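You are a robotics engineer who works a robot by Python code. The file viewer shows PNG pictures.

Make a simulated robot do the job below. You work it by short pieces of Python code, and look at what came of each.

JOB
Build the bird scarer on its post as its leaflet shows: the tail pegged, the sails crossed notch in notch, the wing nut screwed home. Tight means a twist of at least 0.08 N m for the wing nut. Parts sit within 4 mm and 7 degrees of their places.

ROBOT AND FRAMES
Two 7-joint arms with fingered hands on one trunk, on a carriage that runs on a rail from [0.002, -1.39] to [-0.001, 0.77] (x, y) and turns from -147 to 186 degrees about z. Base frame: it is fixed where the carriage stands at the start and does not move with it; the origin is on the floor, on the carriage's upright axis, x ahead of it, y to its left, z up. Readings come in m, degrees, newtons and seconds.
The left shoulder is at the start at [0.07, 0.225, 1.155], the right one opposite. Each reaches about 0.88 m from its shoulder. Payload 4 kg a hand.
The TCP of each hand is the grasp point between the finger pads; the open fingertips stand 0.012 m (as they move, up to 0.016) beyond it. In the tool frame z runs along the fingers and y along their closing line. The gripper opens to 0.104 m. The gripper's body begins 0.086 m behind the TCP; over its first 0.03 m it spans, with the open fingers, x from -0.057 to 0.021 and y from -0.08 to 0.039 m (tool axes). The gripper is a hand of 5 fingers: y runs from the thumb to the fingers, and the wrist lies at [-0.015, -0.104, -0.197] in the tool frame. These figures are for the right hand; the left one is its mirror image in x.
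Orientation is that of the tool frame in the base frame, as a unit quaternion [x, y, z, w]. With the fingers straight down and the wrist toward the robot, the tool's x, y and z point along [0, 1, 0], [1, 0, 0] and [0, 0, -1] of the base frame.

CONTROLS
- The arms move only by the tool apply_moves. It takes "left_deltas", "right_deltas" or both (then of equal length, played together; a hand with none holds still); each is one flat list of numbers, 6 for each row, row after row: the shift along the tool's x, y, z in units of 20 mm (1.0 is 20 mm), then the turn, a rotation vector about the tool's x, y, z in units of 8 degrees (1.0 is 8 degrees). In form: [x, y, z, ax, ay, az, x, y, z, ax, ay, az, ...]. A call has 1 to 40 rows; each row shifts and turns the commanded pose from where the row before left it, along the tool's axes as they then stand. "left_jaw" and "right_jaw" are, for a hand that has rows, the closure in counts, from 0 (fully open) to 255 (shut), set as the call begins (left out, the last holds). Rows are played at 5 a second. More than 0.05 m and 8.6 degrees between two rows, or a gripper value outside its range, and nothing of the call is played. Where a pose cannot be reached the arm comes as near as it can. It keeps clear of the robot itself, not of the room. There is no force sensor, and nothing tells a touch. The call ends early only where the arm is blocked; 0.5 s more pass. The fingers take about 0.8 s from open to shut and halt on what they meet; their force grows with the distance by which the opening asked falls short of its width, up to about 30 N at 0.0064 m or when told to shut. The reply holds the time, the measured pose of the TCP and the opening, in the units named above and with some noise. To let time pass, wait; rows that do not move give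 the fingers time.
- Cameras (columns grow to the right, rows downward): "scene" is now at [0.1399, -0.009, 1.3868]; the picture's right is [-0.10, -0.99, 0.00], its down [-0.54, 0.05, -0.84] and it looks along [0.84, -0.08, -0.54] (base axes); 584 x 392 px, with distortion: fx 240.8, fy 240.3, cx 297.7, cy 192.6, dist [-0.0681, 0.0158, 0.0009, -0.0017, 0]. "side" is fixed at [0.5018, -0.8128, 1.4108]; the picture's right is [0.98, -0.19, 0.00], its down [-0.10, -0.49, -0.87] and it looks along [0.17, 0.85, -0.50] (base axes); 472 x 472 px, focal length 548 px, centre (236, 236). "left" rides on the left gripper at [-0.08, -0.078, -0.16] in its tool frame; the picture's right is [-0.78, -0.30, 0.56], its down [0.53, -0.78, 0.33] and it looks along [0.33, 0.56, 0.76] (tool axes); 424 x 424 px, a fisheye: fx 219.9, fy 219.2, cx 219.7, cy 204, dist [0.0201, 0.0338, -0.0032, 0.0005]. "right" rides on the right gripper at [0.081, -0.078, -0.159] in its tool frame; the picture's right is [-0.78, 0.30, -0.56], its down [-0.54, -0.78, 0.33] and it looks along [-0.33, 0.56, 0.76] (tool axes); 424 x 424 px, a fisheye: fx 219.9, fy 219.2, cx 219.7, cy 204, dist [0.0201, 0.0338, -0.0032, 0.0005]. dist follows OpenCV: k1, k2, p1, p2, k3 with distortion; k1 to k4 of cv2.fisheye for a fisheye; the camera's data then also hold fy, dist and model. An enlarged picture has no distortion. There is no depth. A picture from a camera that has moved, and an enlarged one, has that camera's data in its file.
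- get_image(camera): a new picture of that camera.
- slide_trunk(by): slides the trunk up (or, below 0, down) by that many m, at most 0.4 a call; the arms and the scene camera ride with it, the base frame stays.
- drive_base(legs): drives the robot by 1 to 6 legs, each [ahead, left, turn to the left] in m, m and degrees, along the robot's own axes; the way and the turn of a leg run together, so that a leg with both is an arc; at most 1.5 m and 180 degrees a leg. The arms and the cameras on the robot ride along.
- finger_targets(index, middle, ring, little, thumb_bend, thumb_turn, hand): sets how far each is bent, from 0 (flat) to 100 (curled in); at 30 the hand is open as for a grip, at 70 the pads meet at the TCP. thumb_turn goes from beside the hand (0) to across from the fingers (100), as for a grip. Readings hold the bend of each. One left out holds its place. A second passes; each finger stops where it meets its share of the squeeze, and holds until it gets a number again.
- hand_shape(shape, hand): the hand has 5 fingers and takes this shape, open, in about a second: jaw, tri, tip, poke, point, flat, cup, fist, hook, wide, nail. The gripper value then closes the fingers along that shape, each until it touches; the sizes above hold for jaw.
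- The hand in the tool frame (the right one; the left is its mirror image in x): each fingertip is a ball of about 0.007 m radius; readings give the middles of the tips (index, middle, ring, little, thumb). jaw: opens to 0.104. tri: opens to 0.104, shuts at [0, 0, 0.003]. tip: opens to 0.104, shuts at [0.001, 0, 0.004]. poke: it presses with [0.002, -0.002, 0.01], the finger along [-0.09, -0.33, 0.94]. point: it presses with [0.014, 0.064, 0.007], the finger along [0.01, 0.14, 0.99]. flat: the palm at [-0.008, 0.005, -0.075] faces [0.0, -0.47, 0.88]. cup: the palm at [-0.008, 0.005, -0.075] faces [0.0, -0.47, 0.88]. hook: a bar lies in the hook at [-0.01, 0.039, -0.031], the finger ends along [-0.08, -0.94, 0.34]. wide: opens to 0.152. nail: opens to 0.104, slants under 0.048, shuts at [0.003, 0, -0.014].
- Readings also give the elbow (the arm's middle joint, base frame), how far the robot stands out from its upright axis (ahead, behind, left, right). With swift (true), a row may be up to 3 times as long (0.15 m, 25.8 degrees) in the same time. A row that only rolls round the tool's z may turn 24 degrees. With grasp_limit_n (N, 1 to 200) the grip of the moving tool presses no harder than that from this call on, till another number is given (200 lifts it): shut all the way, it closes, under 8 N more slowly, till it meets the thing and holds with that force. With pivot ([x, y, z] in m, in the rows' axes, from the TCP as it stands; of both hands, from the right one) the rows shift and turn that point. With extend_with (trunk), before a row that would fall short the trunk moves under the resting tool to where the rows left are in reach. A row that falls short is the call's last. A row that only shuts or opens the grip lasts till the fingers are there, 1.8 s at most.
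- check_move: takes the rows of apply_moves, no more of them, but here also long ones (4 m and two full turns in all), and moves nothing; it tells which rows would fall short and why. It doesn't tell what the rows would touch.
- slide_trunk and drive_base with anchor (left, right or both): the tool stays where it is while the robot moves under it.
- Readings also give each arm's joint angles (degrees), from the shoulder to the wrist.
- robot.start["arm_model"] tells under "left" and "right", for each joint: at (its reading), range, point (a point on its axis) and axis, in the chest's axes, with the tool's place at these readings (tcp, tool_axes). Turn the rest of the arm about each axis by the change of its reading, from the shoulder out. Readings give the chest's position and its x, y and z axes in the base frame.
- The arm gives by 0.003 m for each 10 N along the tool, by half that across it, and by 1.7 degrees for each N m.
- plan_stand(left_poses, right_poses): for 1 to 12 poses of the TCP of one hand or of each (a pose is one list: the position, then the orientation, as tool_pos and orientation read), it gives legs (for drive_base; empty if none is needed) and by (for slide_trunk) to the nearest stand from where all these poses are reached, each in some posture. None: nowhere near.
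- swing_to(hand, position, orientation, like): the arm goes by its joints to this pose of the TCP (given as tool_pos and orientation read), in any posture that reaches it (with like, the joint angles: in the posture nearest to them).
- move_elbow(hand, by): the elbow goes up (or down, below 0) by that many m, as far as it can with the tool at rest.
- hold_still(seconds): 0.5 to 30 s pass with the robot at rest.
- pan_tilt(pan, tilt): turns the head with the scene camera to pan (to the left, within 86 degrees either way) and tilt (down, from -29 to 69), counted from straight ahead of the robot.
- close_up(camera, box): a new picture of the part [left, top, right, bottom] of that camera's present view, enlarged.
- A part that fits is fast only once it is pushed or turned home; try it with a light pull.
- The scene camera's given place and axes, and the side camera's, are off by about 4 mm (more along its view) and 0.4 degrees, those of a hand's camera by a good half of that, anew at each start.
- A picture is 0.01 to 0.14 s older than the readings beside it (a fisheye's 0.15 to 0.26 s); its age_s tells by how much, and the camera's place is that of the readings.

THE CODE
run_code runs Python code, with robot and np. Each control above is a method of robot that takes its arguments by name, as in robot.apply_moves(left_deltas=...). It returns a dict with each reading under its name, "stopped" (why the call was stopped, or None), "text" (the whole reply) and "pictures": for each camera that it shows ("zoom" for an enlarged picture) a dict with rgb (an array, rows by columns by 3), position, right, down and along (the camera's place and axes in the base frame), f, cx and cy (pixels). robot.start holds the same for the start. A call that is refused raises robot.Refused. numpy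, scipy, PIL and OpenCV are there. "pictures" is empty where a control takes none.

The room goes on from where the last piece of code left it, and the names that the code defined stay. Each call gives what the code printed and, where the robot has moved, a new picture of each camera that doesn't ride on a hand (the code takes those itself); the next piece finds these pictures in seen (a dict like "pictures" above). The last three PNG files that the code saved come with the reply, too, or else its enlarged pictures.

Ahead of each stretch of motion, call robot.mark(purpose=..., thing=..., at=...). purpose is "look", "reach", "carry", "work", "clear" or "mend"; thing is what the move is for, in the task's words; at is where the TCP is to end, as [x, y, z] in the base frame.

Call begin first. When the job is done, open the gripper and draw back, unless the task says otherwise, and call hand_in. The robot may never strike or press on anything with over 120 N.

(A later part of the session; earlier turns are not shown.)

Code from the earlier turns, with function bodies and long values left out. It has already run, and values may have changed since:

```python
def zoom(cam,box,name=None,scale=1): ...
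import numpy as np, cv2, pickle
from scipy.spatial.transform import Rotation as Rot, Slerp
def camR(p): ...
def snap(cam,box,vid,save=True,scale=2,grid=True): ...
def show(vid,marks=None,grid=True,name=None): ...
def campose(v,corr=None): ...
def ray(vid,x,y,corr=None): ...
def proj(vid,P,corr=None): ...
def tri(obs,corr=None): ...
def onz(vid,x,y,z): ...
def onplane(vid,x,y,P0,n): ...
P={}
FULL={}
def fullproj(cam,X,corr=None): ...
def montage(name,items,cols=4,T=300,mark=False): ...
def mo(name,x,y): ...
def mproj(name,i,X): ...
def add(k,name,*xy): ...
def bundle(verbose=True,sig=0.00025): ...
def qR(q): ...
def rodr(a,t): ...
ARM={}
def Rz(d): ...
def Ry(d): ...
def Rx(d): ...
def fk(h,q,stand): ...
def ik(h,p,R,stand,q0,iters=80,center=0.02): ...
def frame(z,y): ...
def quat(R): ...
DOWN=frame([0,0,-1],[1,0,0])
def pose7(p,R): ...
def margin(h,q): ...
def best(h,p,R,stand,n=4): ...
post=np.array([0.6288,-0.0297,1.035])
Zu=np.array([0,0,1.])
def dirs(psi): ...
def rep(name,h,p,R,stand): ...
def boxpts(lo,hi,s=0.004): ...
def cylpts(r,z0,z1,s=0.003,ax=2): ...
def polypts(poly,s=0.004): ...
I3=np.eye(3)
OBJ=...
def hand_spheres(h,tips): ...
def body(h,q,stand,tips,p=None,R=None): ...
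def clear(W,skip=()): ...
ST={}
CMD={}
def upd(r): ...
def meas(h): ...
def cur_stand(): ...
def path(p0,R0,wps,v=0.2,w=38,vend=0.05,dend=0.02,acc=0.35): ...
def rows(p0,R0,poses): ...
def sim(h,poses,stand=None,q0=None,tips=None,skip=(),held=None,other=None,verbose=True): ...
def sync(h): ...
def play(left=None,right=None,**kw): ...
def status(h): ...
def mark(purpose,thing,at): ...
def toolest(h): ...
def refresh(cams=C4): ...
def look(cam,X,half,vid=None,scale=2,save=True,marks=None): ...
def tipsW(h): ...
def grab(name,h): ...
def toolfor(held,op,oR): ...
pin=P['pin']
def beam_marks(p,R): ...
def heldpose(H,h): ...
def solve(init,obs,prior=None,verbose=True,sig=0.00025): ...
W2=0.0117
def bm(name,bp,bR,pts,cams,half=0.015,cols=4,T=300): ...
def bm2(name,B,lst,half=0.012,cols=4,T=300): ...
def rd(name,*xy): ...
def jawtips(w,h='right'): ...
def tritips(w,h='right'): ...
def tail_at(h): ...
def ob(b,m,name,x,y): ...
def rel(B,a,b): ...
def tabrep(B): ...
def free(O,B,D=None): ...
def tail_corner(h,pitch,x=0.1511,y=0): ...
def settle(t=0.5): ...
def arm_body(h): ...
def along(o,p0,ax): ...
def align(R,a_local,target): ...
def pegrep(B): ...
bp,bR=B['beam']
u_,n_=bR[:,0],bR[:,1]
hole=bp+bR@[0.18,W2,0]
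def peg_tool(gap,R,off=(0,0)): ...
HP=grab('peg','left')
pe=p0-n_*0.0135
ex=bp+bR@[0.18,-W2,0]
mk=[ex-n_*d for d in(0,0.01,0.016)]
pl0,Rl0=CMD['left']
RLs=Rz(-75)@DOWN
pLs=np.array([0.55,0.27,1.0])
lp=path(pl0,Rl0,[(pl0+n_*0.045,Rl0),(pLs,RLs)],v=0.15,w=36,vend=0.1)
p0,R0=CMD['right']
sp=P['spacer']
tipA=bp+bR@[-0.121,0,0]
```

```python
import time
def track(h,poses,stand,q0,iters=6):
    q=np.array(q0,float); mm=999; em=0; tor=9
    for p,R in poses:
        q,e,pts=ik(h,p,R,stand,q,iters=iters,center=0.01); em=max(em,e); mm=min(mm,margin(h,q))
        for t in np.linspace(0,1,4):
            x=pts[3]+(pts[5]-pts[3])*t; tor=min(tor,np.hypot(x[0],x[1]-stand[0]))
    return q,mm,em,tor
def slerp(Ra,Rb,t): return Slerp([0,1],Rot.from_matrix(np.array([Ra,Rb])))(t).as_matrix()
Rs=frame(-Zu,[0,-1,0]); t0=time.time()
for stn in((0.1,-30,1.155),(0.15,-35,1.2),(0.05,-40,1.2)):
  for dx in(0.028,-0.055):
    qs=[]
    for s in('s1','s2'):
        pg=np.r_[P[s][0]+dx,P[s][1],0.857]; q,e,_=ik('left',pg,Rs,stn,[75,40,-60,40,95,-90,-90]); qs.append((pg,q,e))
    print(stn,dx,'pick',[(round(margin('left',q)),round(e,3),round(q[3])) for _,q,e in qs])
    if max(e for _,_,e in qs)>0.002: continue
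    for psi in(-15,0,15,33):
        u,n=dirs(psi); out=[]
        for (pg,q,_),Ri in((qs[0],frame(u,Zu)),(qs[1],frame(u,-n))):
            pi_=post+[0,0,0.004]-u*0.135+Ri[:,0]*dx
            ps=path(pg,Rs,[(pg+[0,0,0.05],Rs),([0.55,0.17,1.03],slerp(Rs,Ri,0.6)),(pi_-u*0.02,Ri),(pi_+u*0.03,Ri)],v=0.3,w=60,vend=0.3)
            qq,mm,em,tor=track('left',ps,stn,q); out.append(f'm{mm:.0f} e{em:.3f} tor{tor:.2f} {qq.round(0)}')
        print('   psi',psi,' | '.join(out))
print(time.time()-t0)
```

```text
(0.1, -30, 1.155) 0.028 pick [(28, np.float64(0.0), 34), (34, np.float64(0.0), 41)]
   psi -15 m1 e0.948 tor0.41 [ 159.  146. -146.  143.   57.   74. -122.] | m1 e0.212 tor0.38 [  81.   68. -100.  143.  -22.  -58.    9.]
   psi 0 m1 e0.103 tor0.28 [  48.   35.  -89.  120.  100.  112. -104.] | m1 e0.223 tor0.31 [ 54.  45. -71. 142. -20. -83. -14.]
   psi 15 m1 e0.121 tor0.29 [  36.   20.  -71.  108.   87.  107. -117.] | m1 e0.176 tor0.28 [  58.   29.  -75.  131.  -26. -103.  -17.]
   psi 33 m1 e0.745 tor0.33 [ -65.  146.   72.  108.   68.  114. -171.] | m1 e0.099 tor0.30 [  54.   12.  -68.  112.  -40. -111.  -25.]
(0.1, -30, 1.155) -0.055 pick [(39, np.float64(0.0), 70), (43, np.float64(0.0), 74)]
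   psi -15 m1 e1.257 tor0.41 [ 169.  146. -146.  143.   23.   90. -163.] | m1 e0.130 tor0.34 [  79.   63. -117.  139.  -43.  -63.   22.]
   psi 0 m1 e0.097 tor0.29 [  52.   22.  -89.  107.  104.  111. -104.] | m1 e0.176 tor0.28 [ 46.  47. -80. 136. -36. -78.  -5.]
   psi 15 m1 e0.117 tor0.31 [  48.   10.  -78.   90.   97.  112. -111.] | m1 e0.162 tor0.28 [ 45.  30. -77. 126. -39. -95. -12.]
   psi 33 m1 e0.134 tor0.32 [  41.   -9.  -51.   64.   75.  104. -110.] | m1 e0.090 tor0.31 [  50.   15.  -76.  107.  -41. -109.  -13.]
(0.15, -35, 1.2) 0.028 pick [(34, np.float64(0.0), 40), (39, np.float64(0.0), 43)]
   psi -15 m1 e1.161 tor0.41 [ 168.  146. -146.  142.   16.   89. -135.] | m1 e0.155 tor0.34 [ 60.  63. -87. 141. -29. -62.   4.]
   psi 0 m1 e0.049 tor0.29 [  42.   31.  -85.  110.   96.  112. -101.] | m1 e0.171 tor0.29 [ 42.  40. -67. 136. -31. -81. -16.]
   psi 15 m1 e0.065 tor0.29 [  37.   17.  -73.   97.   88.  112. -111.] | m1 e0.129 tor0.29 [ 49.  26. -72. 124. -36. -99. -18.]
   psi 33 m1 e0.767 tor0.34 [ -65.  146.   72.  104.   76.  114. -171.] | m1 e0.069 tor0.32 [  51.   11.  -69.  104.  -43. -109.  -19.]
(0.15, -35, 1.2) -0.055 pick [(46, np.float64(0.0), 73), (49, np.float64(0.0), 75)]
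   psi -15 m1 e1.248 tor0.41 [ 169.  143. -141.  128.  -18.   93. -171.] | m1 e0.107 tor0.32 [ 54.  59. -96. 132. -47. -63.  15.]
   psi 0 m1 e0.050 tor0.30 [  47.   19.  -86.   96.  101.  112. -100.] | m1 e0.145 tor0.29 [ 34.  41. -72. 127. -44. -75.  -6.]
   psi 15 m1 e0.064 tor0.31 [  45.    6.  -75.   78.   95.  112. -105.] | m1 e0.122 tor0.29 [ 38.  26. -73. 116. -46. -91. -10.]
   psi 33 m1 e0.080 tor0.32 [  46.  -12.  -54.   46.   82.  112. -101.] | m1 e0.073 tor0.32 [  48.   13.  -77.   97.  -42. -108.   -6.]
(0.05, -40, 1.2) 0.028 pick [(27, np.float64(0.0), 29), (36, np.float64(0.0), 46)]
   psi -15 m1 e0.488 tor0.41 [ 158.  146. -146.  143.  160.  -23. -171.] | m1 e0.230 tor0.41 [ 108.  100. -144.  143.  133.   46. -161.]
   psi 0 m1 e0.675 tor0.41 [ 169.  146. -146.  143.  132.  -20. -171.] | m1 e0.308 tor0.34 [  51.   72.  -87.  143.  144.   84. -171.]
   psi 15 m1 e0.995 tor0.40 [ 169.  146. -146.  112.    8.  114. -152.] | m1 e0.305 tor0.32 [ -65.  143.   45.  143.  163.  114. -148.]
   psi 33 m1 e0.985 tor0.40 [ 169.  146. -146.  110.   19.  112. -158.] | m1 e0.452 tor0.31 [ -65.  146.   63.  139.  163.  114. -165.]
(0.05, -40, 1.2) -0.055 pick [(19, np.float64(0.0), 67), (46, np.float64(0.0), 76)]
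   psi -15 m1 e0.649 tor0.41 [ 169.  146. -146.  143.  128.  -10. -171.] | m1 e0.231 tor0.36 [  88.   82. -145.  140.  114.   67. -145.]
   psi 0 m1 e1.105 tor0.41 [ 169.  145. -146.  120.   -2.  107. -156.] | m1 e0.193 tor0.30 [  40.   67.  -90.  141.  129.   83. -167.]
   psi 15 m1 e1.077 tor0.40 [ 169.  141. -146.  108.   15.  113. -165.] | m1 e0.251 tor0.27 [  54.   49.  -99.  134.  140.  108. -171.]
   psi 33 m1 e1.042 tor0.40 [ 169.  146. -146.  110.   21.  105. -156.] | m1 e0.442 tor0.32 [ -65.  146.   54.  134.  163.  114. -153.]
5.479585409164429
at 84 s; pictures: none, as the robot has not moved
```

```python
def pk1(a,u,v):
    u=u-a*(a@u); v=v-a*(a@v); return np.arctan2(a@np.cross(u,v),u@v)
def dec3(a1,a2,a3,R):
    v=R@a3; c=a1@a2; al=(c*(a2@a3)-a1@v)/(c*c-1); be=(c*(a1@v)-a2@a3)/(c*c-1); n=np.cross(a1,a2)
    g2=(1-al*al-be*be-2*al*be*c)/(n@n); out=[]
    for s in(1,-1):
        z=al*a1+be*a2+s*np.sqrt(max(g2,0))*n; t2=pk1(a2,a3,z); t1=pk1(a1,z,v)
        M=(rodr(a1,t1)@rodr(a2,t2)).T@R; w=np.cross(a3,a2); out.append(np.degrees([t1,t2,pk1(a3,w,M@w)]))
    return out
wrap=lambda a:(a+180)%360-180
def aik(h,p,R,stand,sw):
    """sw: 0 = elbow straight down, 90 = level and outward, 180 = up"""
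    A=ARM[h]; Rb=Rz(stand[1]); p=Rb.T@(np.array(p)-[0,stand[0],stand[2]]); R=Rb.T@R
    S,E0,W0=A['pt'][1],A['pt'][3],A['pt'][5]; W=p+R@A['R'].T@(W0-A['tcp'])
    l1,l2=np.linalg.norm(E0-S),np.linalg.norm(W0-E0); d=np.linalg.norm(W-S)
    if d>l1+l2-0.002 or d<0.2: return []
    ang=np.degrees(np.arccos((d*d-l1*l1-l2*l2)/(2*l1*l2))); ang0=np.degrees(np.arccos((E0-S)@(W0-E0)/l1/l2)); dq4=ang-ang0
    R4=rodr(A['ax'][3],np.radians(dq4)); W1=E0+R4@(W0-E0)
    e=(W-S)/d; dn=-Zu+e*e[2]; dn/=np.linalg.norm(dn); ou=np.cross(e,dn)*(1 if h=='left' else -1)
    b=dn*np.cos(np.radians(sw))+ou*np.sin(np.radians(sw))
    e1=(W1-S)/np.linalg.norm(W1-S); b1=(E0-S)-e1*((E0-S)@e1); b1/=np.linalg.norm(b1)
    Rs_=np.c_[e,b,np.cross(e,b)]@np.c_[e1,b1,np.cross(e1,b1)].T; out=[]
    Rw=(Rs_@R4).T@R@A['R'].T
    for s in dec3(*A['ax'][:3],Rs_):
        for w in dec3(*A['ax'][4:],Rw):
            q=wrap(A['at']+np.r_[s,dq4,w]); out.append((margin(h,q),q,Rb@(S+Rs_@(E0-S))+[0,stand[0],stand[2]]))
    return out
q=np.array(ST['left_joint angles']); x,R,pts,_=fk('left',q,cur_stand()); print(q,pts[3]); print([ (o[1].round(0),o[2].round(3)) for o in aik('left',x,R,cur_stand(),60) if o[0]>0])
def feas(h,p,R,stand,mm=6,sign=None):
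    res={}
    for sw in range(-30,151,10):
        for m,q,E in aik(h,p,R,stand,sw):
            if m>mm and np.hypot(E[0],E[1]-stand[0])>0.22: res.setdefault('+' if q[5]>0 else '-',[]).append((sw,m,q))
    return ' ; '.join(f"{k} sw {v[0][0]}..{v[-1][0]} best m{max(a[1] for a in v):.0f} {max(v,key=lambda a:a[1])[2].round(0)}" for k,v in res.items()) or 'none'
for stn in((0.1,-30,1.155),(0.1,-30,1.25),(0.1,-15,1.25)):
    print(stn)
    for psi in(-30,-10,10,33):
        u,n=dirs(psi)
        for nm,Ri in(('thumbdown',frame(u,Zu)),('thumbleft',frame(u,-n)),('thumbup',frame(u,-Zu)),('thumbright',frame(u,n))):
            print('  ',psi,nm,feas('left',post-u*0.135+Ri[:,0]*0.028,Ri,stn))
```

```text
[ 73.6 -11.2 -74.7  36.1 126.3 -17.   53.6] [0.2761 0.3059 1.0669]
[(array([ 71., -12., -68.,  36., 115., -19.,  58.]), array([0.274, 0.301, 1.057])), (array([  71.,  -12.,  -68.,   36.,  -65.,   19., -122.]), array([0.274, 0.301, 1.057]))]
(0.1, -30, 1.155)
   -30 thumbdown + sw 10..110 best m12 [-20.   7.   1. 132.  21.  16. -16.] ; - sw 20..110 best m12 [ -20.   16.   -4.  132. -133.  -21.  140.]
   -30 thumbleft none
   -30 thumbup none
   -30 thumbright - sw 0..40 best m10 [ -6.   4. -31. 134. -77. -73. 141.] ; + sw 0..40 best m10 [ -6.   4. -31. 134. 103.  73. -39.]
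   -10 thumbdown - sw 0..70 best m16 [ -14.    6.  -24.  128. -120.  -40.   97.] ; + sw 0..70 best m16 [-14.   6. -24. 128.  60.  40. -83.]
   -10 thumbleft none
   -10 thumbup - sw 110..150 best m11 [ 108.   24. -109.  133.   52. -104.  -52.] ; + sw 110..150 best m11 [ 108.   24. -109.  133. -128.  104.  128.]
   -10 thumbright - sw 10..10 best m9 [  13.   -1.  -47.  115.  -90. -106.  144.] ; + sw 10..10 best m9 [ 13.  -1. -47. 115.  90. 106. -36.]
   10 thumbdown - sw 0..50 best m31 [  13.   11.  -51.  113. -109.  -82.   68.] ; + sw 0..50 best m31 [  13.   11.  -51.  113.   71.   82. -112.]
   10 thumbleft - sw 0..140 best m7 [  8.  -5. -35. 137. -44. -64. -67.] ; + sw 0..60 best m7 [  8.  -5. -35. 137. 136.  64. 113.]
   10 thumbup - sw 120..150 best m20 [ 126.   -1. -127.  110.   81.  -88.  -37.] ; + sw 120..150 best m20 [ 126.   -1. -127.  110.  -99.   88.  143.]
   10 thumbright none
   33 thumbdown - sw 0..30 best m14 [  27.   -5.  -52.   85. -115. -101.   60.] ; + sw 0..30 best m14 [  27.   -5.  -52.   85.   65.  101. -120.]
   33 thumbleft - sw 10..150 best m17 [ 31.  -6. -49. 111. -64. -91. -43.] ; + sw 10..150 best m17 [ 31.  -6. -49. 111. 116.  91. 137.]
   33 thumbup - sw 130..150 best m11 [ 116.  -12. -129.   76.   93.  -98.  -42.] ; + sw 130..150 best m11 [ 116.  -12. -129.   76.  -87.   98.  138.]
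   33 thumbright none
(0.1, -30, 1.25)
   -30 thumbdown + sw 10..110 best m27 [-23.   6.  -1. 117.  10.  34.  -6.] ; - sw 20..110 best m27 [ -18.   30.  -19.  117. -128.  -48.  140.]
   -30 thumbleft - sw 10..150 best m7 [ -14.    4.   17.  137.   72.  -55. -138.] ; + sw 10..150 best m7 [ -14.    4.   17.  137. -108.   55.   42.]
   -30 thumbup none
   -30 thumbright - sw 0..20 best m10 [-13.   8. -31. 122. -83. -70. 162.] ; + sw 0..40 best m22 [-13.   8. -31. 122.  97.  70. -18.]
   -10 thumbdown - sw 0..70 best m30 [ -13.   15.  -30.  114. -125.  -58.  110.] ; + sw 0..70 best m30 [-13.  15. -30. 114.  55.  58. -70.]
   -10 thumbleft none
   -10 thumbup - sw 0..140 best m15 [   7.   -5.  -36.  129.  -42.  -98. -146.] ; + sw 0..140 best m15 [  7.  -5. -36. 129. 138.  98.  34.]
   -10 thumbright - sw 0..10 best m10 [  3.  -2. -42. 104. -93. -98. 162.] ; + sw 0..10 best m17 [  3.  -2. -42. 104.  87.  98. -18.]
   10 thumbdown - sw 0..40 best m30 [   3.    7.  -45.   99. -119.  -83.   87.] ; + sw 0..40 best m30 [  3.   7. -45.  99.  61.  83. -93.]
   10 thumbleft - sw 0..80 best m15 [ -3.   2. -36. 129. -54. -50. -49.] ; + sw 0..50 best m15 [ -3.   2. -36. 129. 126.  50. 131.]
   10 thumbup - sw 0..150 best m19 [ 109.   -2. -128.  106.   68.  -93.  -31.] ; + sw 0..150 best m19 [ 109.   -2. -128.  106. -112.   93.  149.]
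   10 thumbright none
   33 thumbdown - sw 0..10 best m10 [  20.   -9.  -46.   71. -121. -105.   77.] ; + sw 0..10 best m10 [  20.   -9.  -46.   71.   59.  105. -103.]
   33 thumbleft - sw 10..50 best m22 [ 24.  -1. -53. 104. -68. -87. -28.] ; + sw 10..50 best m20 [ 24.  -1. -53. 104. 112.  87. 152.]
   33 thumbup - sw 120..140 best m11 [ 102.  -12. -128.   72.   82.  -99.  -37.] ; + sw 120..140 best m11 [ 102.  -12. -128.   72.  -98.   99.  143.]
   33 thumbright none
(0.1, -15, 1.25)
   -30 thumbdown + sw 0..110 best m35 [ -7.  18. -26. 109.  33.  35. -26.] ; - sw 20..110 best m35 [   3.   31.  -42.  109. -122.  -47.  136.]
   -30 thumbleft - sw 0..120 best m16 [  -3.    0.   -0.  128.   66.  -60. -138.] ; + sw 0..120 best m16 [  -3.    0.   -0.  128. -114.   60.   42.]
   -30 thumbup - sw 10..130 best m11 [   9.    5.  -35.  133.  -10.  -88. -160.]
   -30 thumbright - sw 0..20 best m12 [ -4.   3. -42. 113. -81. -66. 160.] ; + sw 0..50 best m31 [  2.   9. -49. 113. 103.  74. -19.]
   -10 thumbdown - sw 0..80 best m39 [  11.   20.  -59.  105. -109.  -69.  103.] ; + sw 0..80 best m39 [ 11.  20. -59. 105.  71.  69. -77.]
   -10 thumbleft - sw 0..120 best m13 [ -5.   3. -26. 131.  10. -36. -98.] ; + sw 40..120 best m13 [ 26.  35. -61. 131. 150.  45. 155.]
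   -10 thumbup - sw 10..150 best m24 [ 104.    1. -122.  118.   43.  -89.  -46.] ; + sw 10..150 best m24 [ 104.    1. -122.  118. -137.   89.  134.]
   -10 thumbright - sw 10..20 best m8 [  14.   -6.  -58.   94.  -84. -101.  164.] ; + sw 10..20 best m14 [ 14.  -6. -58.  94.  96. 101. -16.]
   10 thumbdown - sw 10..50 best m25 [  16.    2.  -63.   89. -112.  -86.   88.] ; + sw 10..50 best m25 [ 16.   2. -63.  89.  68.  86. -92.]
   10 thumbleft - sw 10..140 best m24 [ 10.   2. -51. 120. -50. -54. -44.] ; + sw 10..50 best m24 [ 10.   2. -51. 120. 130.  54. 136.]
   10 thumbup - sw 100..130 best m13 [  94.  -10. -113.   94.   53. -102.  -48.] ; + sw 100..130 best m13 [  94.  -10. -113.   94. -128.  102.  132.]
   10 thumbright none
   33 thumbdown none
   33 thumbleft - sw 10..70 best m16 [ 41.  -7. -74.  92. -52. -94. -17.] ; + sw 10..40 best m13 [ 34.  -9. -68.  92. 121.  88. 159.]
   33 thumbup none
   33 thumbright none
at 84 s; pictures: none, as the robot has not moved
```

```python
def score(h,p,R,stand,sign=None,sws=range(10,121,15)):
    b=(-99,None,None); cnt=0
    for sw in sws:
        ok=False
        for m,q,E in aik(h,p,R,stand,sw):
            if np.hypot(E[0],E[1]-stand[0])<0.24 or (sign and np.sign(q[5])!=sign): continue
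            if m>10: ok=True
            if m>b[0]: b=(m,sw,q)
        cnt+=ok
    return b+(cnt,)
t0=time.time(); res=[]
for dx in(0.028,-0.058):
  for y0 in(0.0,0.1,0.2):
    for th in((-25,-35) if dx>0 else (-5,-15)):
      for z in(1.155,1.22):
        stn=(y0,th,z)
        pk=min(score('left',np.r_[P[s][0]+dx,P[s][1],0.857],Rs,stn,-1)[0] for s in('s1','s2'))
        if pk<15: continue
        for psi in(-45,-25,-5,10):
            u,n=dirs(psi); o=[]
            for Ri in(frame(u,Zu),frame(u,-n),frame(u,-Zu)):
                s=score('left',post-u*0.135+Ri[:,0]*dx,Ri,stn); o.append((round(s[0]),s[3]))
            s=score('right',post-u*0.135,frame(u,n),stn); s2=score('right',post-u*0.135,frame(u,Zu),stn)
            res.append((min(pk,max(o[0][0],o[2][0]),o[1][0]),dx,stn,psi,round(pk),o,(round(s[0]),s[3]),(round(s2[0]),s2[3])))
res.sort(key=lambda a:-a[0])
for dx in(0.028,-0.058):
    for a in [a for a in res if a[1]==dx][:12]: print(round(a[0]),*a[1:])
print(time.time()-t0)
```

```text
21 0.028 (0.2, -35, 1.155) 10 43 [(25, 3), (21, 4), (8, 0)] (40, 8) (42, 8)
21 0.028 (0.2, -35, 1.22) 10 36 [(21, 2), (25, 5), (11, 1)] (45, 8) (49, 8)
19 0.028 (0.2, -25, 1.155) 10 22 [(19, 3), (26, 7), (11, 1)] (31, 8) (34, 8)
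17 0.028 (0.2, -25, 1.155) -45 22 [(26, 8), (17, 7), (8, 0)] (28, 8) (14, 3)
15 0.028 (0.1, -25, 1.155) -45 21 [(21, 8), (15, 8), (-3, 0)] (12, 3) (0, 0)
15 0.028 (0.2, -25, 1.155) -5 22 [(31, 4), (15, 8), (17, 1)] (20, 8) (31, 7)
15 0.028 (0.2, -35, 1.22) -45 36 [(29, 8), (15, 7), (3, 0)] (20, 6) (4, 0)
14 0.028 (0.1, -35, 1.22) -45 29 [(26, 7), (14, 7), (-7, 0)] (5, 0) (-14, 0)
12 0.028 (0.2, -35, 1.22) -5 36 [(35, 4), (12, 8), (15, 1)] (33, 8) (42, 8)
11 0.028 (0.2, -35, 1.155) -45 43 [(20, 8), (11, 8), (1, 0)] (19, 7) (6, 0)
10 0.028 (0.1, -25, 1.155) 10 21 [(30, 3), (10, 5), (9, 0)] (25, 8) (33, 8)
10 0.028 (0.1, -35, 1.155) -45 35 [(16, 7), (10, 0), (-99, 0)] (3, 0) (-10, 0)
38 -0.058 (0.2, -15, 1.22) -45 45 [(40, 8), (38, 8), (21, 6)] (30, 8) (20, 3)
31 -0.058 (0.2, -15, 1.155) -45 49 [(31, 8), (31, 8), (19, 7)] (25, 8) (20, 3)
30 -0.058 (0.1, -15, 1.22) -45 46 [(30, 8), (34, 8), (14, 8)] (23, 5) (8, 0)
29 -0.058 (0.2, -5, 1.155) -45 29 [(38, 8), (39, 8), (28, 7)] (17, 5) (27, 3)
29 -0.058 (0.1, -5, 1.22) -45 29 [(37, 8), (41, 8), (22, 8)] (27, 5) (15, 1)
29 -0.058 (0.2, -15, 1.22) -25 45 [(34, 6), (29, 8), (19, 8)] (16, 8) (36, 5)
28 -0.058 (0.1, -5, 1.155) -45 39 [(28, 8), (35, 8), (20, 8)] (23, 4) (15, 2)
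27 -0.058 (0.1, -5, 1.22) -25 29 [(40, 6), (27, 8), (14, 7)] (16, 8) (32, 4)
26 -0.058 (0.0, -15, 1.22) -45 37 [(26, 8), (36, 8), (13, 8)] (6, 0) (-13, 0)
25 -0.058 (0.2, -5, 1.155) -25 29 [(25, 6), (29, 8), (25, 7)] (3, 0) (26, 5)
22 -0.058 (0.0, -5, 1.155) -45 26 [(22, 8), (35, 8), (18, 8)] (13, 2) (1, 0)
22 -0.058 (0.1, -5, 1.22) -5 29 [(22, 4), (27, 8), (22, 3)] (10, 0) (31, 6)
11.118226528167725
at 84 s; pictures: none, as the robot has not moved
```

```python
PSI=7; psi0=np.degrees(np.arctan2(bR[1,0],bR[0,0])); c0=np.r_[pin[:2],0]
def about(p,R,d): return c0+Rz(d)@(p-c0),Rz(d)@R
p0,R0=CMD['right']; dpsi=PSI-psi0
arc=path(p0,R0,[about(p0,R0,dpsi*t) for t in np.linspace(0,1,7)[1:]],v=0.06,w=18,vend=0.05,acc=0.15)
q=sim('right',arc,skip=('tail','beam','peg'))
SAVE={k:OBJ[k] for k in('beam','tail','peg')}
for k in SAVE: OBJ[k]=(SAVE[k][0],)+about(*SAVE[k][1:],dpsi)
p1,R1=arc[-1]; Rg=Rz(60)@DOWN; pg=sp+[0,0,-0.007+0.0035]; pre=pg+[-0.015,-0.02,0.07]
pA=path(p1,R1,[(p1-R1[:,2]*0.055,R1),([0.775,-0.115,1.06],slerp(R1,Rg,0.6)),(pre,Rg)],vend=0.1)
q=sim('right',pA,q0=q,tips=jawtips(0.045)); sim('right',[pA[-1]],q0=q,tips=jawtips(0.104))
pB=path(pre,Rg,[(pg+[0,0,0.025],Rg),(pg,Rg)],v=0.09,vend=0.04); q=sim('right',pB,q0=q,tips=tritips(0.05))
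print(robot.check_move(right_deltas=rows(p0,R0,arc+pA+pB))['text'],len(arc+pA+pB))
print(robot.check_move(left_deltas=rows(*CMD['left'],lp))['text'])
```

```text
right 9 rows; ik err 0.0000 margin (np.float64(41.60740964349203), 0, array([ 85.,  46., -62.,  60., -70.,  73.,  77.])) end q [ 86.  57. -67.  73. -82.  60. 103.] elbow [ 0.474 -0.314  1.147]
  clear: {}
right 13 rows; ik err 0.0000 margin (np.float64(34.169674294903416), 10, array([ 80.,  61., -74.,  60., -76.,  63., 138.])) end q [ 77.  58. -74.  55. -74.  61. 137.] elbow [ 0.468 -0.323  1.118]
  clear: {'beam': (27, 0, 23), 'tail': (16, 0, 52), 'peg': (26, 9, 19), 'spacer': (56, 12, 30)}
right 1 rows; ik err 0.0000 margin (np.float64(34.685327868627695), 0, array([ 78.,  58., -74.,  55., -74.,  61., 137.])) end q [ 78.  58. -74.  55. -74.  61. 137.] elbow [ 0.468 -0.323  1.118]
  clear: {'beam': (55, 0, 18), 'peg': (45, 0, 8), 'spacer': (59, 0, 30)}
right 7 rows; ik err 0.0000 margin (np.float64(35.34265132177049), 0, array([ 77.,  57., -74.,  53., -74.,  61., 137.])) end q [ 72.  51. -74.  44. -71.  56. 130.] elbow [ 0.48  -0.285  1.089]
  clear: {'beam': (53, 1, 8), 'peg': (44, 0, 8), 'spacer': (11, 5, 52), 'room': (9, 6, 52)}
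every row is in reach
right fingertips at the last pose, as now bent (base frame): [[0.822, -0.089, 0.845], [0.836, -0.097, 0.846], [0.849, -0.108, 0.85], [0.862, -0.115, 0.863], [0.82, -0.105, 0.847]] 29
every row is in reach
left fingertips at the last pose, as now bent (base frame): [[0.549, 0.244, 0.996], [0.564, 0.251, 0.996], [0.572, 0.283, 1.056], [0.584, 0.287, 1.062], [0.544, 0.291, 0.997]]
at 84 s; pictures: scene, side
```

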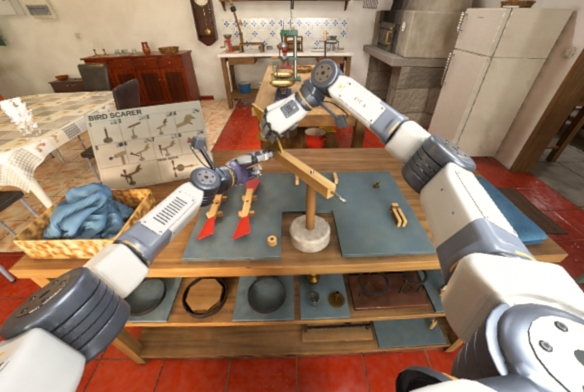

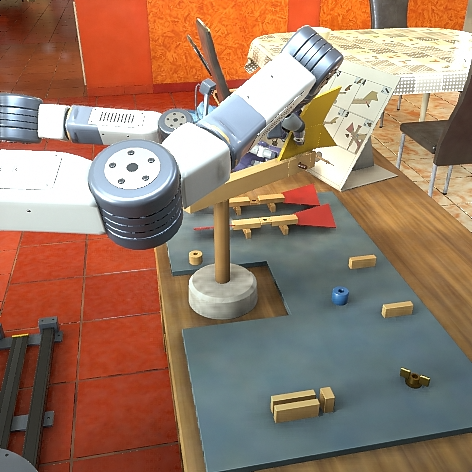

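```python
arc=path(p0,R0,[about(p0,R0,dpsi*t) for t in np.linspace(0,1,7)[1:]],v=0.04,w=11,vend=0.04,acc=0.06); print(len(arc))
rp=[(p0,R0)]*8+arc
mark('work','beam',arc[-1][0])
r=play(left=lp,right=rp); settle()
B={k:OBJ[k][1:] for k in('beam','tail')}
LB3=[('scene',None,pin),('scene','beam',(-0.121,0,0)),('scene','beam',(0.18,0.028,0)),('scene','beam',(0.18,-0.028,0)),
     ('left',None,pin),('left','beam',(-0.121,0,0)),('left','beam',(0.18,0.02,0)),('side','beam',(0.18,-0.02,0))]
bm2('m1',B,LB3,half=0.022)
```

```text
14
left t 89.3 pos [0.5512 0.2699 1.0006] err mm [ 1.2 -0.1  0.6] deg [-0.13  0.1  -0.18] w 0.0304 q [85.1, 11.2, -69.8, 55.8, 107.1, -84.0, -59.1]
right t 89.3 pos [ 0.8063 -0.0072  1.0721] err mm [ 0.1 -0.7 -0.2] deg [0.08 0.15 0.34] w 0.0 q [84.9, 56.6, -65.5, 72.0, -82.7, 61.5, 102.6]
at 90 s; pictures: scene, side, m1.png
```

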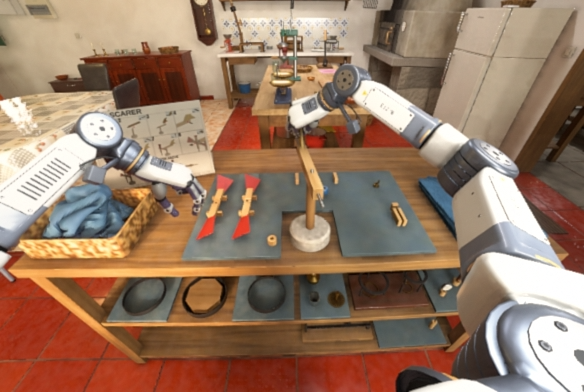

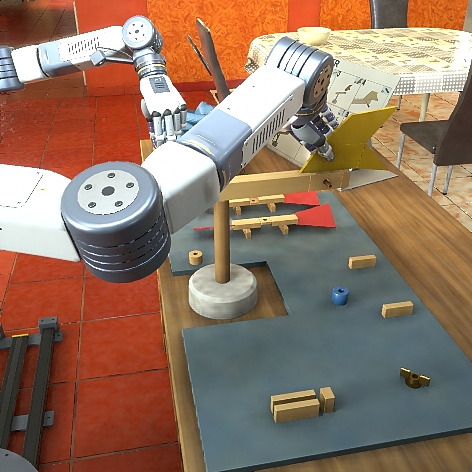

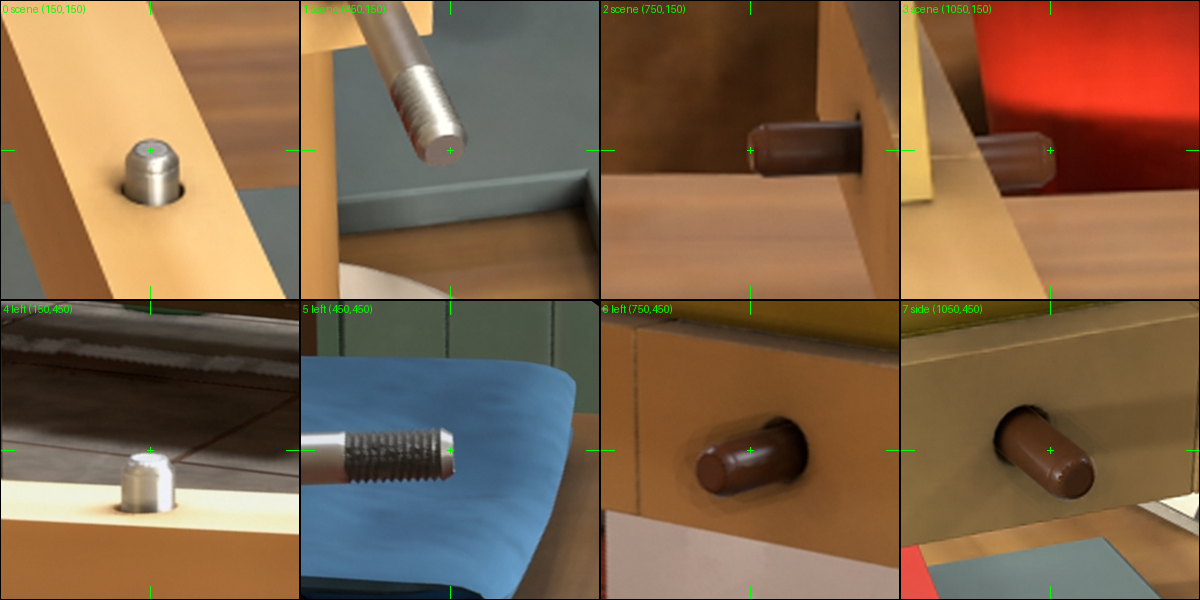

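```python
mark('clear','tail',pre)
r=play(right=[CMD['right']],right_jaw=160)
mark('reach','spacer',pg)
r=play(right=pA)
upd(robot.hand_shape(shape='tri',hand='right'))
r=play(right=pB,right_jaw=140); settle()
print(ST['right_fingertips'],FULL['right']['tool']-CMD['right'][0])
tl=tipsW('right')
for c,v in(('right','A1'),('side','A2')): look(c,sp,0.045,v,marks=[sp,tl[0],tl[1],tl[4]])
bm2('m1',B,LB3,half=0.022)
```

```text
right t 91.1 pos [ 0.8064 -0.0071  1.0723] err mm [ 0.2 -0.6 -0. ] deg [0.01 0.14 0.2 ] w 0.0383 q [84.9, 56.6, -65.5, 72.0, -82.7, 61.5, 102.6]
right t 94.3 pos [ 0.8096 -0.1176  0.9207] err mm [ 1.2 -2.1  0.7] deg [-0.05  0.25 -0.02] w 0.0379 q [74.5, 57.9, -68.7, 54.1, -77.2, 63.2, 137.3]
right t 97.0 pos [ 0.8243 -0.0966  0.8503] err mm [ 0.9 -1.1  0.3] deg [-0.16  0.28 -0.02] w 0.0461 q [69.4, 50.2, -68.2, 43.3, -75.6, 58.0, 130.2]
[[0.0084, 0.0297, 0.0036], [-0.0091, 0.031, 0.0038], [-0.0255, -0.0068, -0.0547], [-0.0369, -0.0074, -0.0608], [0.0005, -0.0309, 0.0032]] [0.0006 0.0001 0.0013]
at 98 s; pictures: scene, side, A1.png, A2.png, m1.png
```

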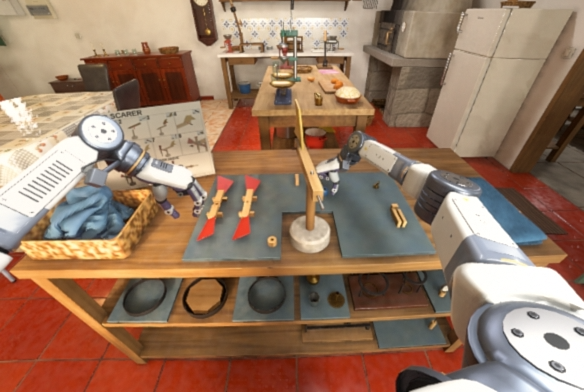

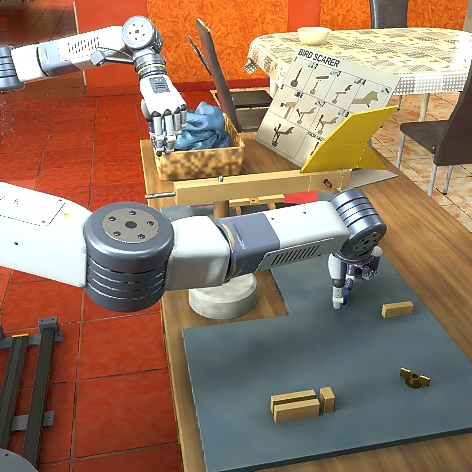

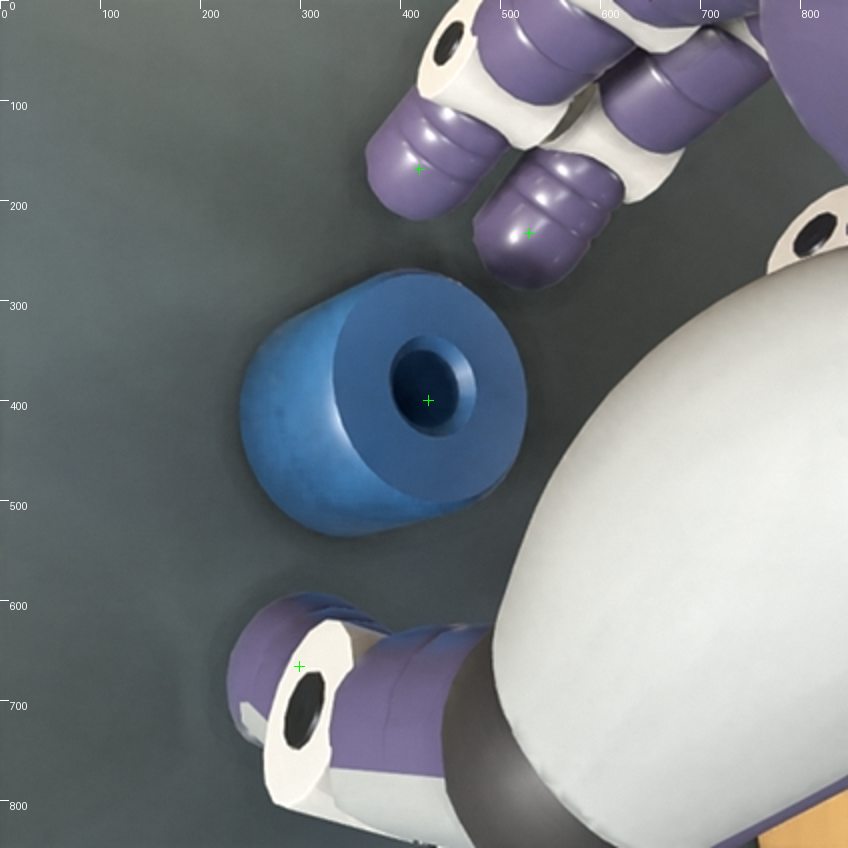

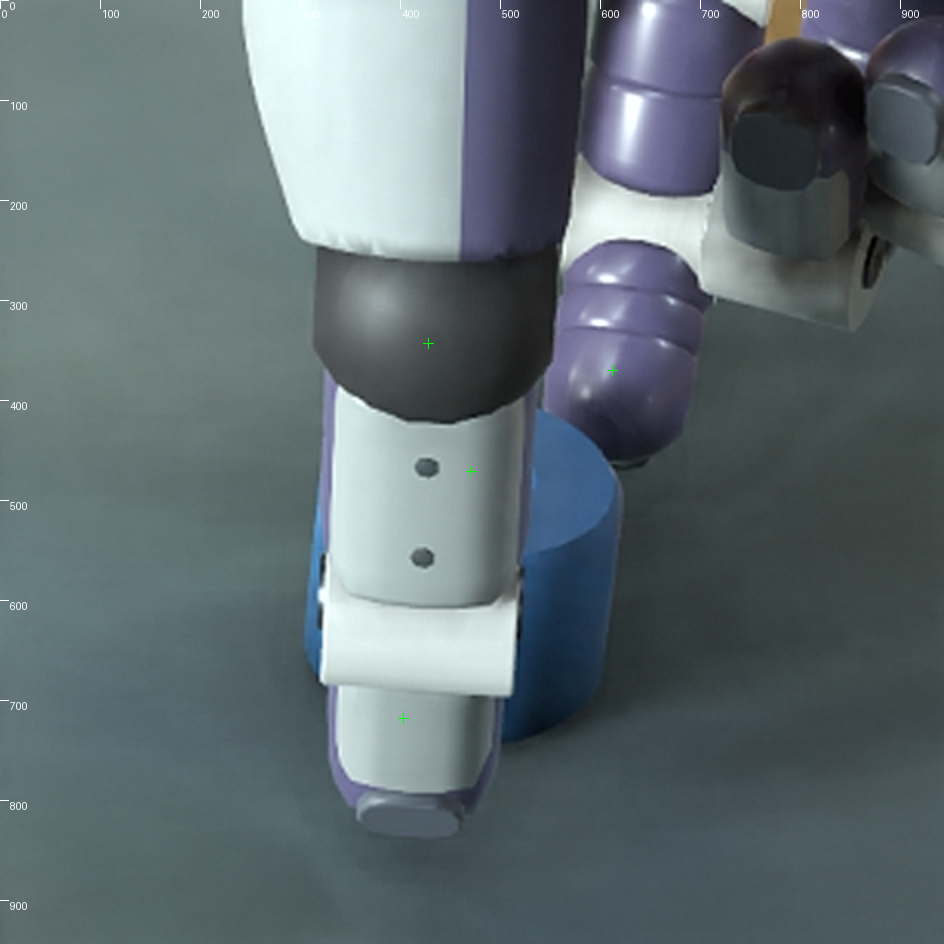

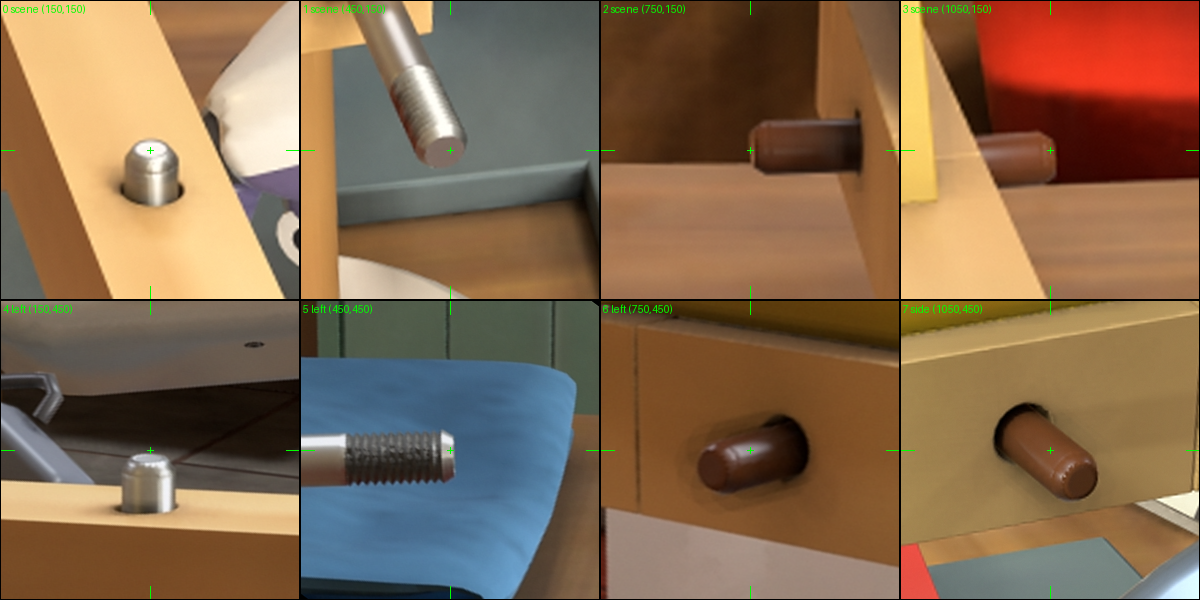

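```python
r=play(right=[CMD['right']],right_jaw=255,grasp_limit_n=10); print(ST['right_fingertips'])
O=rd('m1',(152,149),(441,152),(150,459),(454,457))+[ob('beam',(0.18,W2,0),'m1',787,449),ob('beam',(0.18,-W2,0),'m1',1022,433),ob('beam',(-0.075,-W2,-0.015),'m1',431,33)]
AXT=-0.1215
O=[(b,(AXT,0,0) if b and tuple(m)==(-0.121,0,0) else m,o) for b,m,o in O]
B=solve({'beam':OBJ['beam'][1:]},O,prior={'beam':(0.0005,(0.5,0.5,2))}); OBJ['beam']=('beam',)+B['beam']; bp,bR=B['beam']
HS=grab('spacer','right')
p0,R0=CMD['right']; Ra=Rz(-12)@frame([0.75,0,-0.66],[0,1,0]); pa=np.array([0.60,-0.17,0.99])
pA=path(p0,R0,[(p0+[0,0,0.035],R0),(pa,Ra)],v=0.15,vend=0.1); q=sim('right',pA,held=HS)
qL=np.array(ST['left_joint angles'])
for order in('turnfirst','slidefirst'):
    sts=[(0,t,1.157) for t in np.linspace(28,-30,13)]+[(y,-30,1.157) for y in np.linspace(0,0.2,6)] if order=='turnfirst' else [(y,28,1.157) for y in np.linspace(0,0.2,6)]+[(0.2,t,1.157) for t in np.linspace(28,-30,13)]
    for h,pp,RR,qq in(('right',pa,Ra,q),('left',)+CMD['left']+(qL,)):
        mm=99;em=0;cl=9
        for s in sts:
            qq,e,pts=ik(h,pp,RR,s,qq,iters=14,center=0.005); mm=min(mm,margin(h,qq)); em=max(em,e)
            cl=min(cl,min(v[0] for v in clear(body(h,qq,s,ST[h+'_fingertips'],pp,RR),('spacer',)).values()))
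        print(order,h,round(mm),round(em,4),round(cl,3),qq.round(0))
```

```text
right t 99.7 pos [ 0.8243 -0.0966  0.8507] err mm [ 0.9 -1.1  0.7] deg [-0.08  0.14 -0.02] w 0.0194 q [69.4, 50.2, -68.2, 43.4, -75.6, 58.0, 130.3]
[[0.0089, 0.0166, 0.0044], [-0.0086, 0.0141, 0.0046], [-0.024, -0.0066, -0.0603], [-0.0344, -0.0078, -0.0672], [0.0012, -0.0201, 0.0027]]
res mm [0.19 0.13 0.15 0.07 0.03 0.11 0.18]
 cam left [ 0.1 -0.2  0.7] [-0.05 -0.03 -0.01]
 cam scene [-0.   0.1 -0. ] [0.   0.   0.01]
 cam side [ 0. -0.  0.] [-0. -0. -0.]
  beam [ 0.6281 -0.0296  1.0351] ypr [6.63 2.35 0.01] d [-0.1  0.8  0.2] [ 0.1  0.2 -0.4] sd [0.21 0.22 0.21] [0.43 0.07 0.11]
right 13 rows; ik err 0.0000 margin (np.float64(5.9908143450452656), 12, array([  75.,  108.,  -84.,  136., -132.,   32.,  166.])) end q [  75.  108.  -84.  136. -132.   32.  166.] elbow [ 0.251 -0.495  1.181]
  clear: {'post': (52, 8, 18), 'beam': (38, 4, 18), 'tail': (48, 4, 18), 'peg': (27, 3, 8), 'room': (17, 0, 30), 'held-room': (10, 0, 84)}
turnfirst right 7 0.0 0.066 [ 75.  29. -69.  78. -84.  45.  92.]
turnfirst left 24 0.0 0.127 [ 64.  89. -57. 120. 103. -61. -16.]
slidefirst right 7 0.0 0.066 [ 79.  30. -76.  78. -79.  41.  91.]
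slidefirst left 18 0.0 0.127 [ 73.  89. -65. 120. 103. -61. -16.]
at 100 s; pictures: scene, side
```

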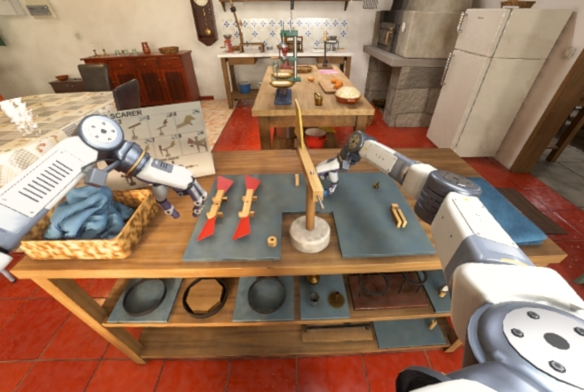

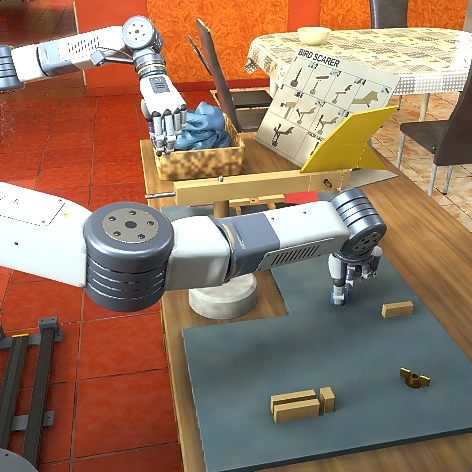

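```python
Ra=Rz(6)@frame([0.77,0,-0.64],[0,1,0]); pa=np.array([0.625,-0.165,0.985])
pA=path(p0,R0,[(p0+[0,0,0.035],R0),([0.74,-0.15,0.93],slerp(R0,Ra,0.45)),(pa,Ra)],v=0.15,vend=0.1); q=sim('right',pA,held=HS)
sts=[(0,t,1.157) for t in np.linspace(28,0,7)]+[(y,0,1.157) for y in np.linspace(0,0.2,6)]+[(0.2,t,1.157) for t in np.linspace(0,-30,7)]
sts2=[(y,28,1.157) for y in np.linspace(0,0.2,6)]+[(0.2,t,1.157) for t in np.linspace(28,-30,13)]
for ss in(sts,sts2):
    qq=q.copy(); mm=99; em=0
    for s in ss:
        qq,e,pts=ik('right',pa,Ra,s,qq,iters=14,center=0.005); mm=min(mm,margin('right',qq)); em=max(em,e)
    print(mm,em,qq.round(0))
u_,n_=bR[:,0],bR[:,1]; tipA=bp+bR@[AXT,0,0]; S2=(0.2,-30,1.157)
Ri=frame(u_,n_); pi_=tipA-u_*0.03
pB=path(pa,Ra,[([0.5,-0.13,1.02],slerp(Ra,Ri,0.7)),(pi_-u_*0.012,Ri),(pi_,Ri),(pi_+u_*0.056,Ri)])
sim('right',pB,stand=S2,q0=qq,skip=('spacer',))
t=robot.check_move(right_deltas=rows(p0,R0,pA))['text']; print(t); assert t.startswith('every')
mark('carry','spacer',pi_+u_*0.057)
r=play(right=pA); print(ST['right_fingertips'])
refresh(); sp_,sR=heldpose(HS,'right'); look('right',sp_,0.04,'A1',marks=[sp_+sR@[0,0,0.011]])
```

```text
right 12 rows; ik err 0.0000 margin (np.float64(20.717823906716276), 11, array([ 61., 107., -74., 123., -75.,  17., 100.])) end q [ 61. 107. -74. 123. -75.  17. 100.] elbow [ 0.263 -0.49   1.202]
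  clear: {'beam': (53, 2, 8), 'peg': (46, 2, 8), 'room': (17, 0, 30), 'held-room': (10, 0, 84)}
20.795710360307524 1.4490192824566388e-05 [ 75.  19. -62.  55. -67.  62.  58.]
20.795710360307524 1.560600630069813e-07 [ 84.  21. -84.  55. -46.  54.  52.]
right 12 rows; ik err 0.0000 margin (np.float64(27.701968686464525), 6, array([ 62.,  49., -73., 116., -51.,  12.,  35.])) end q [ 64.  38. -73. 105. -52.  13.  34.] elbow [ 0.072 -0.325  1.04 ]
  clear: {'beam': (6, 9, 30)}
every row is in reach
right fingertips at the last pose, as now bent (base frame): [[0.621, -0.149, 0.976], [0.633, -0.151, 0.99], [0.595, -0.176, 1.043], [0.598, -0.177, 1.055], [0.629, -0.185, 0.983]]
right t 102.6 pos [ 0.6246 -0.1655  0.9868] err mm [-0.4 -0.5  1.8] deg [ 0.14  0.17 -0.11] w 0.02 q [64.7, 107.2, -76.1, 123.1, -74.5, 18.8, 99.6]
[[0.0088, 0.0167, 0.0038], [-0.0086, 0.0141, 0.0046], [-0.0248, -0.0041, -0.0659], [-0.0374, -0.005, -0.0709], [-0.0003, -0.0204, 0.0031]]
at 103 s; pictures: scene, side, A1.png
```

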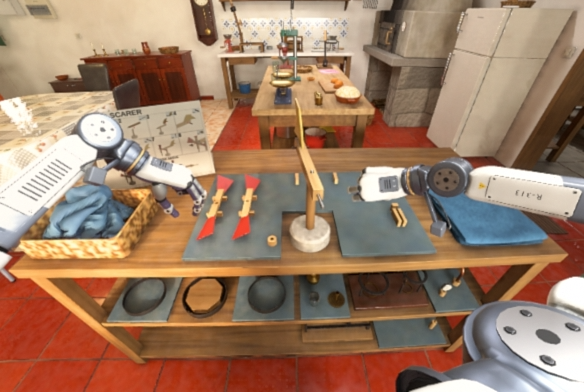

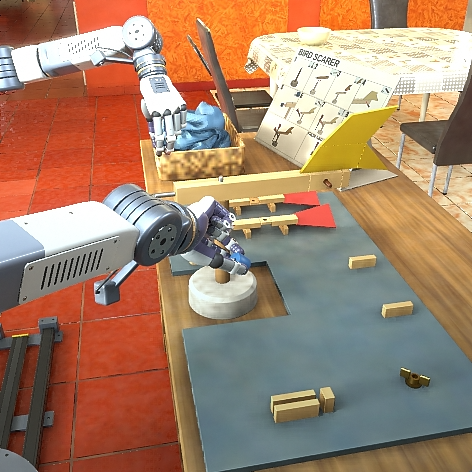

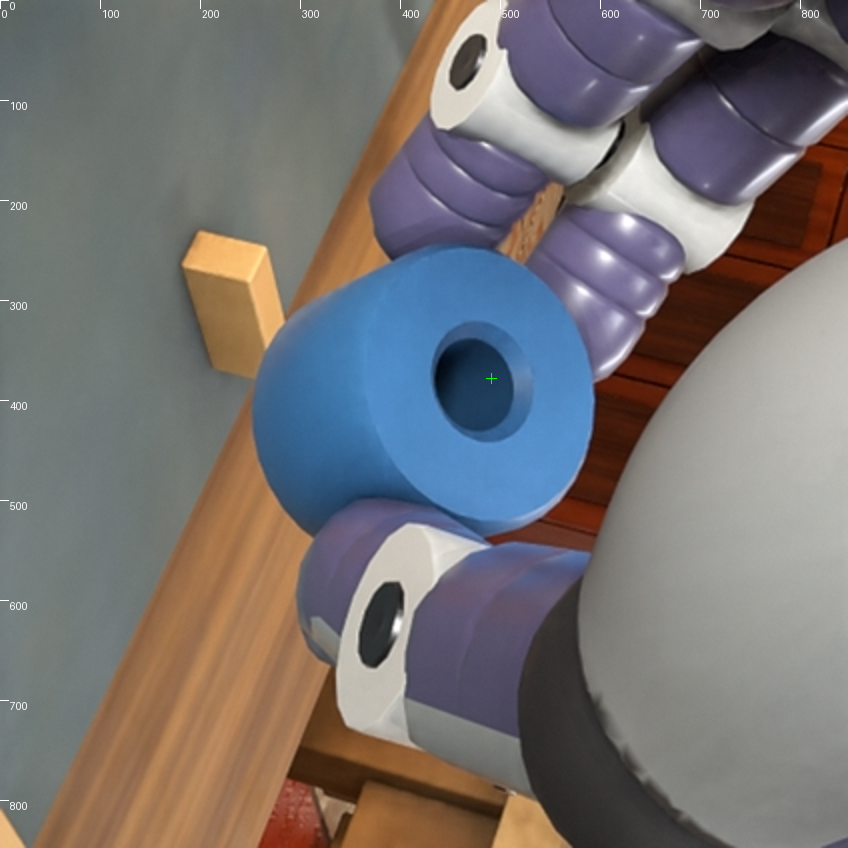

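```python
a=np.radians(28.1)
r=upd(robot.drive_base(legs=[[0.2*np.sin(a),0.2*np.cos(a),0],[0,0,-58]],anchor='both')); print(r['text'])
r=upd(robot.pan_tilt(pan=12,tilt=40)); status('left'); status('right')
print(robot.check_move(right_deltas=[0]*6)['text'],tipsW('right')); print(robot.check_move(left_deltas=[0]*6)['text'],tipsW('left'))
```

```text
t: 115.6
left_tool_pos: [0.5519, 0.2652, 1.0003]
left_orientation: [0.992, 0.127, 0.002, -0.001]
left_gripper_width: 0.0304
left_shape: tri
left_bend: [59.0, 59.0, 95.0, 96.0, 59.0, 100.0]
left_fingertips: [[-0.0099, 0.0221, 0.0041], [0.0094, 0.0222, 0.0038], [0.0253, -0.007, -0.0564], [0.0363, -0.0084, -0.0618], [0.0002, -0.0228, 0.0028]]
left_joint angles: [73.6, 89.1, -65.6, 119.3, 103.6, -61.4, -16.7]
left_elbow: [0.3655, 0.6363, 1.1564]
right_tool_pos: [0.623, -0.171, 0.9869]
right_orientation: [-0.042, 0.905, 0.019, 0.424]
right_gripper_width: 0.0186
right_shape: tri
right_bend: [63.0, 65.0, 100.0, 100.0, 61.0, 100.0]
right_fingertips: [[0.008, 0.0158, 0.0043], [-0.0086, 0.0141, 0.0046], [-0.0248, -0.0041, -0.0659], [-0.0374, -0.005, -0.0709], [0.0017, -0.02, 0.0031]]
right_joint angles: [87.1, 21.6, -90.2, 55.3, -39.5, 52.1, 50.2]
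right_elbow: [0.1737, -0.2856, 1.139]
trunk travel left (down, up): [-0.651, 0.289]
robot x, y, heading: [0.0029, 0.1956, -30.3]
stands out: [1.023, 0.51, 0.747, 1.623]
chest position: [-0.0, 0.1978, 1.1551]
chest axes: [[0.8632, -0.5049, 0.0], [0.5049, 0.8632, 0.0], [0.0, 0.0, 1.0]]
head pan, tilt: [-29.9, 38.0]
left t 117.0 pos [0.552  0.2651 1.0004] err mm [ 2.  -4.9  0.4] deg [ 0.14 -0.21 -0.41] w 0.0304 q [73.6, 89.1, -65.6, 119.3, 103.6, -61.4, -16.7]
right t 117.0 pos [ 0.623  -0.1711  0.9869] err mm [-2.  -6.1  1.9] deg [-0.08  0.06 -0.72] w 0.0184 q [87.1, 21.6, -90.2, 55.3, -39.6, 52.1, 50.3]
every row is in reach
right fingertips at the last pose, as now bent (base frame): [[0.621, -0.155, 0.978], [0.632, -0.155, 0.989], [0.59, -0.178, 1.048], [0.594, -0.179, 1.06], [0.628, -0.191, 0.984]] [[ 0.6216 -0.1495  0.9761]
 [ 0.6322 -0.1489  0.9887]
 [ 0.5908 -0.1727  1.0462]
 [ 0.5951 -0.1732  1.0591]
 [ 0.6294 -0.1841  0.9835]]
every row is in reach
left fingertips at the last pose, as now bent (base frame): [[0.548, 0.242, 0.996], [0.566, 0.246, 0.996], [0.574, 0.278, 1.056], [0.585, 0.282, 1.062], [0.546, 0.287, 0.997]] [[0.5462 0.2461 0.9959]
 [0.5648 0.251  0.9962]
 [0.5726 0.2833 1.0564]
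 [0.5829 0.2875 1.0618]
 [0.5443 0.2921 0.9972]]
at 117 s; pictures: scene, side
```

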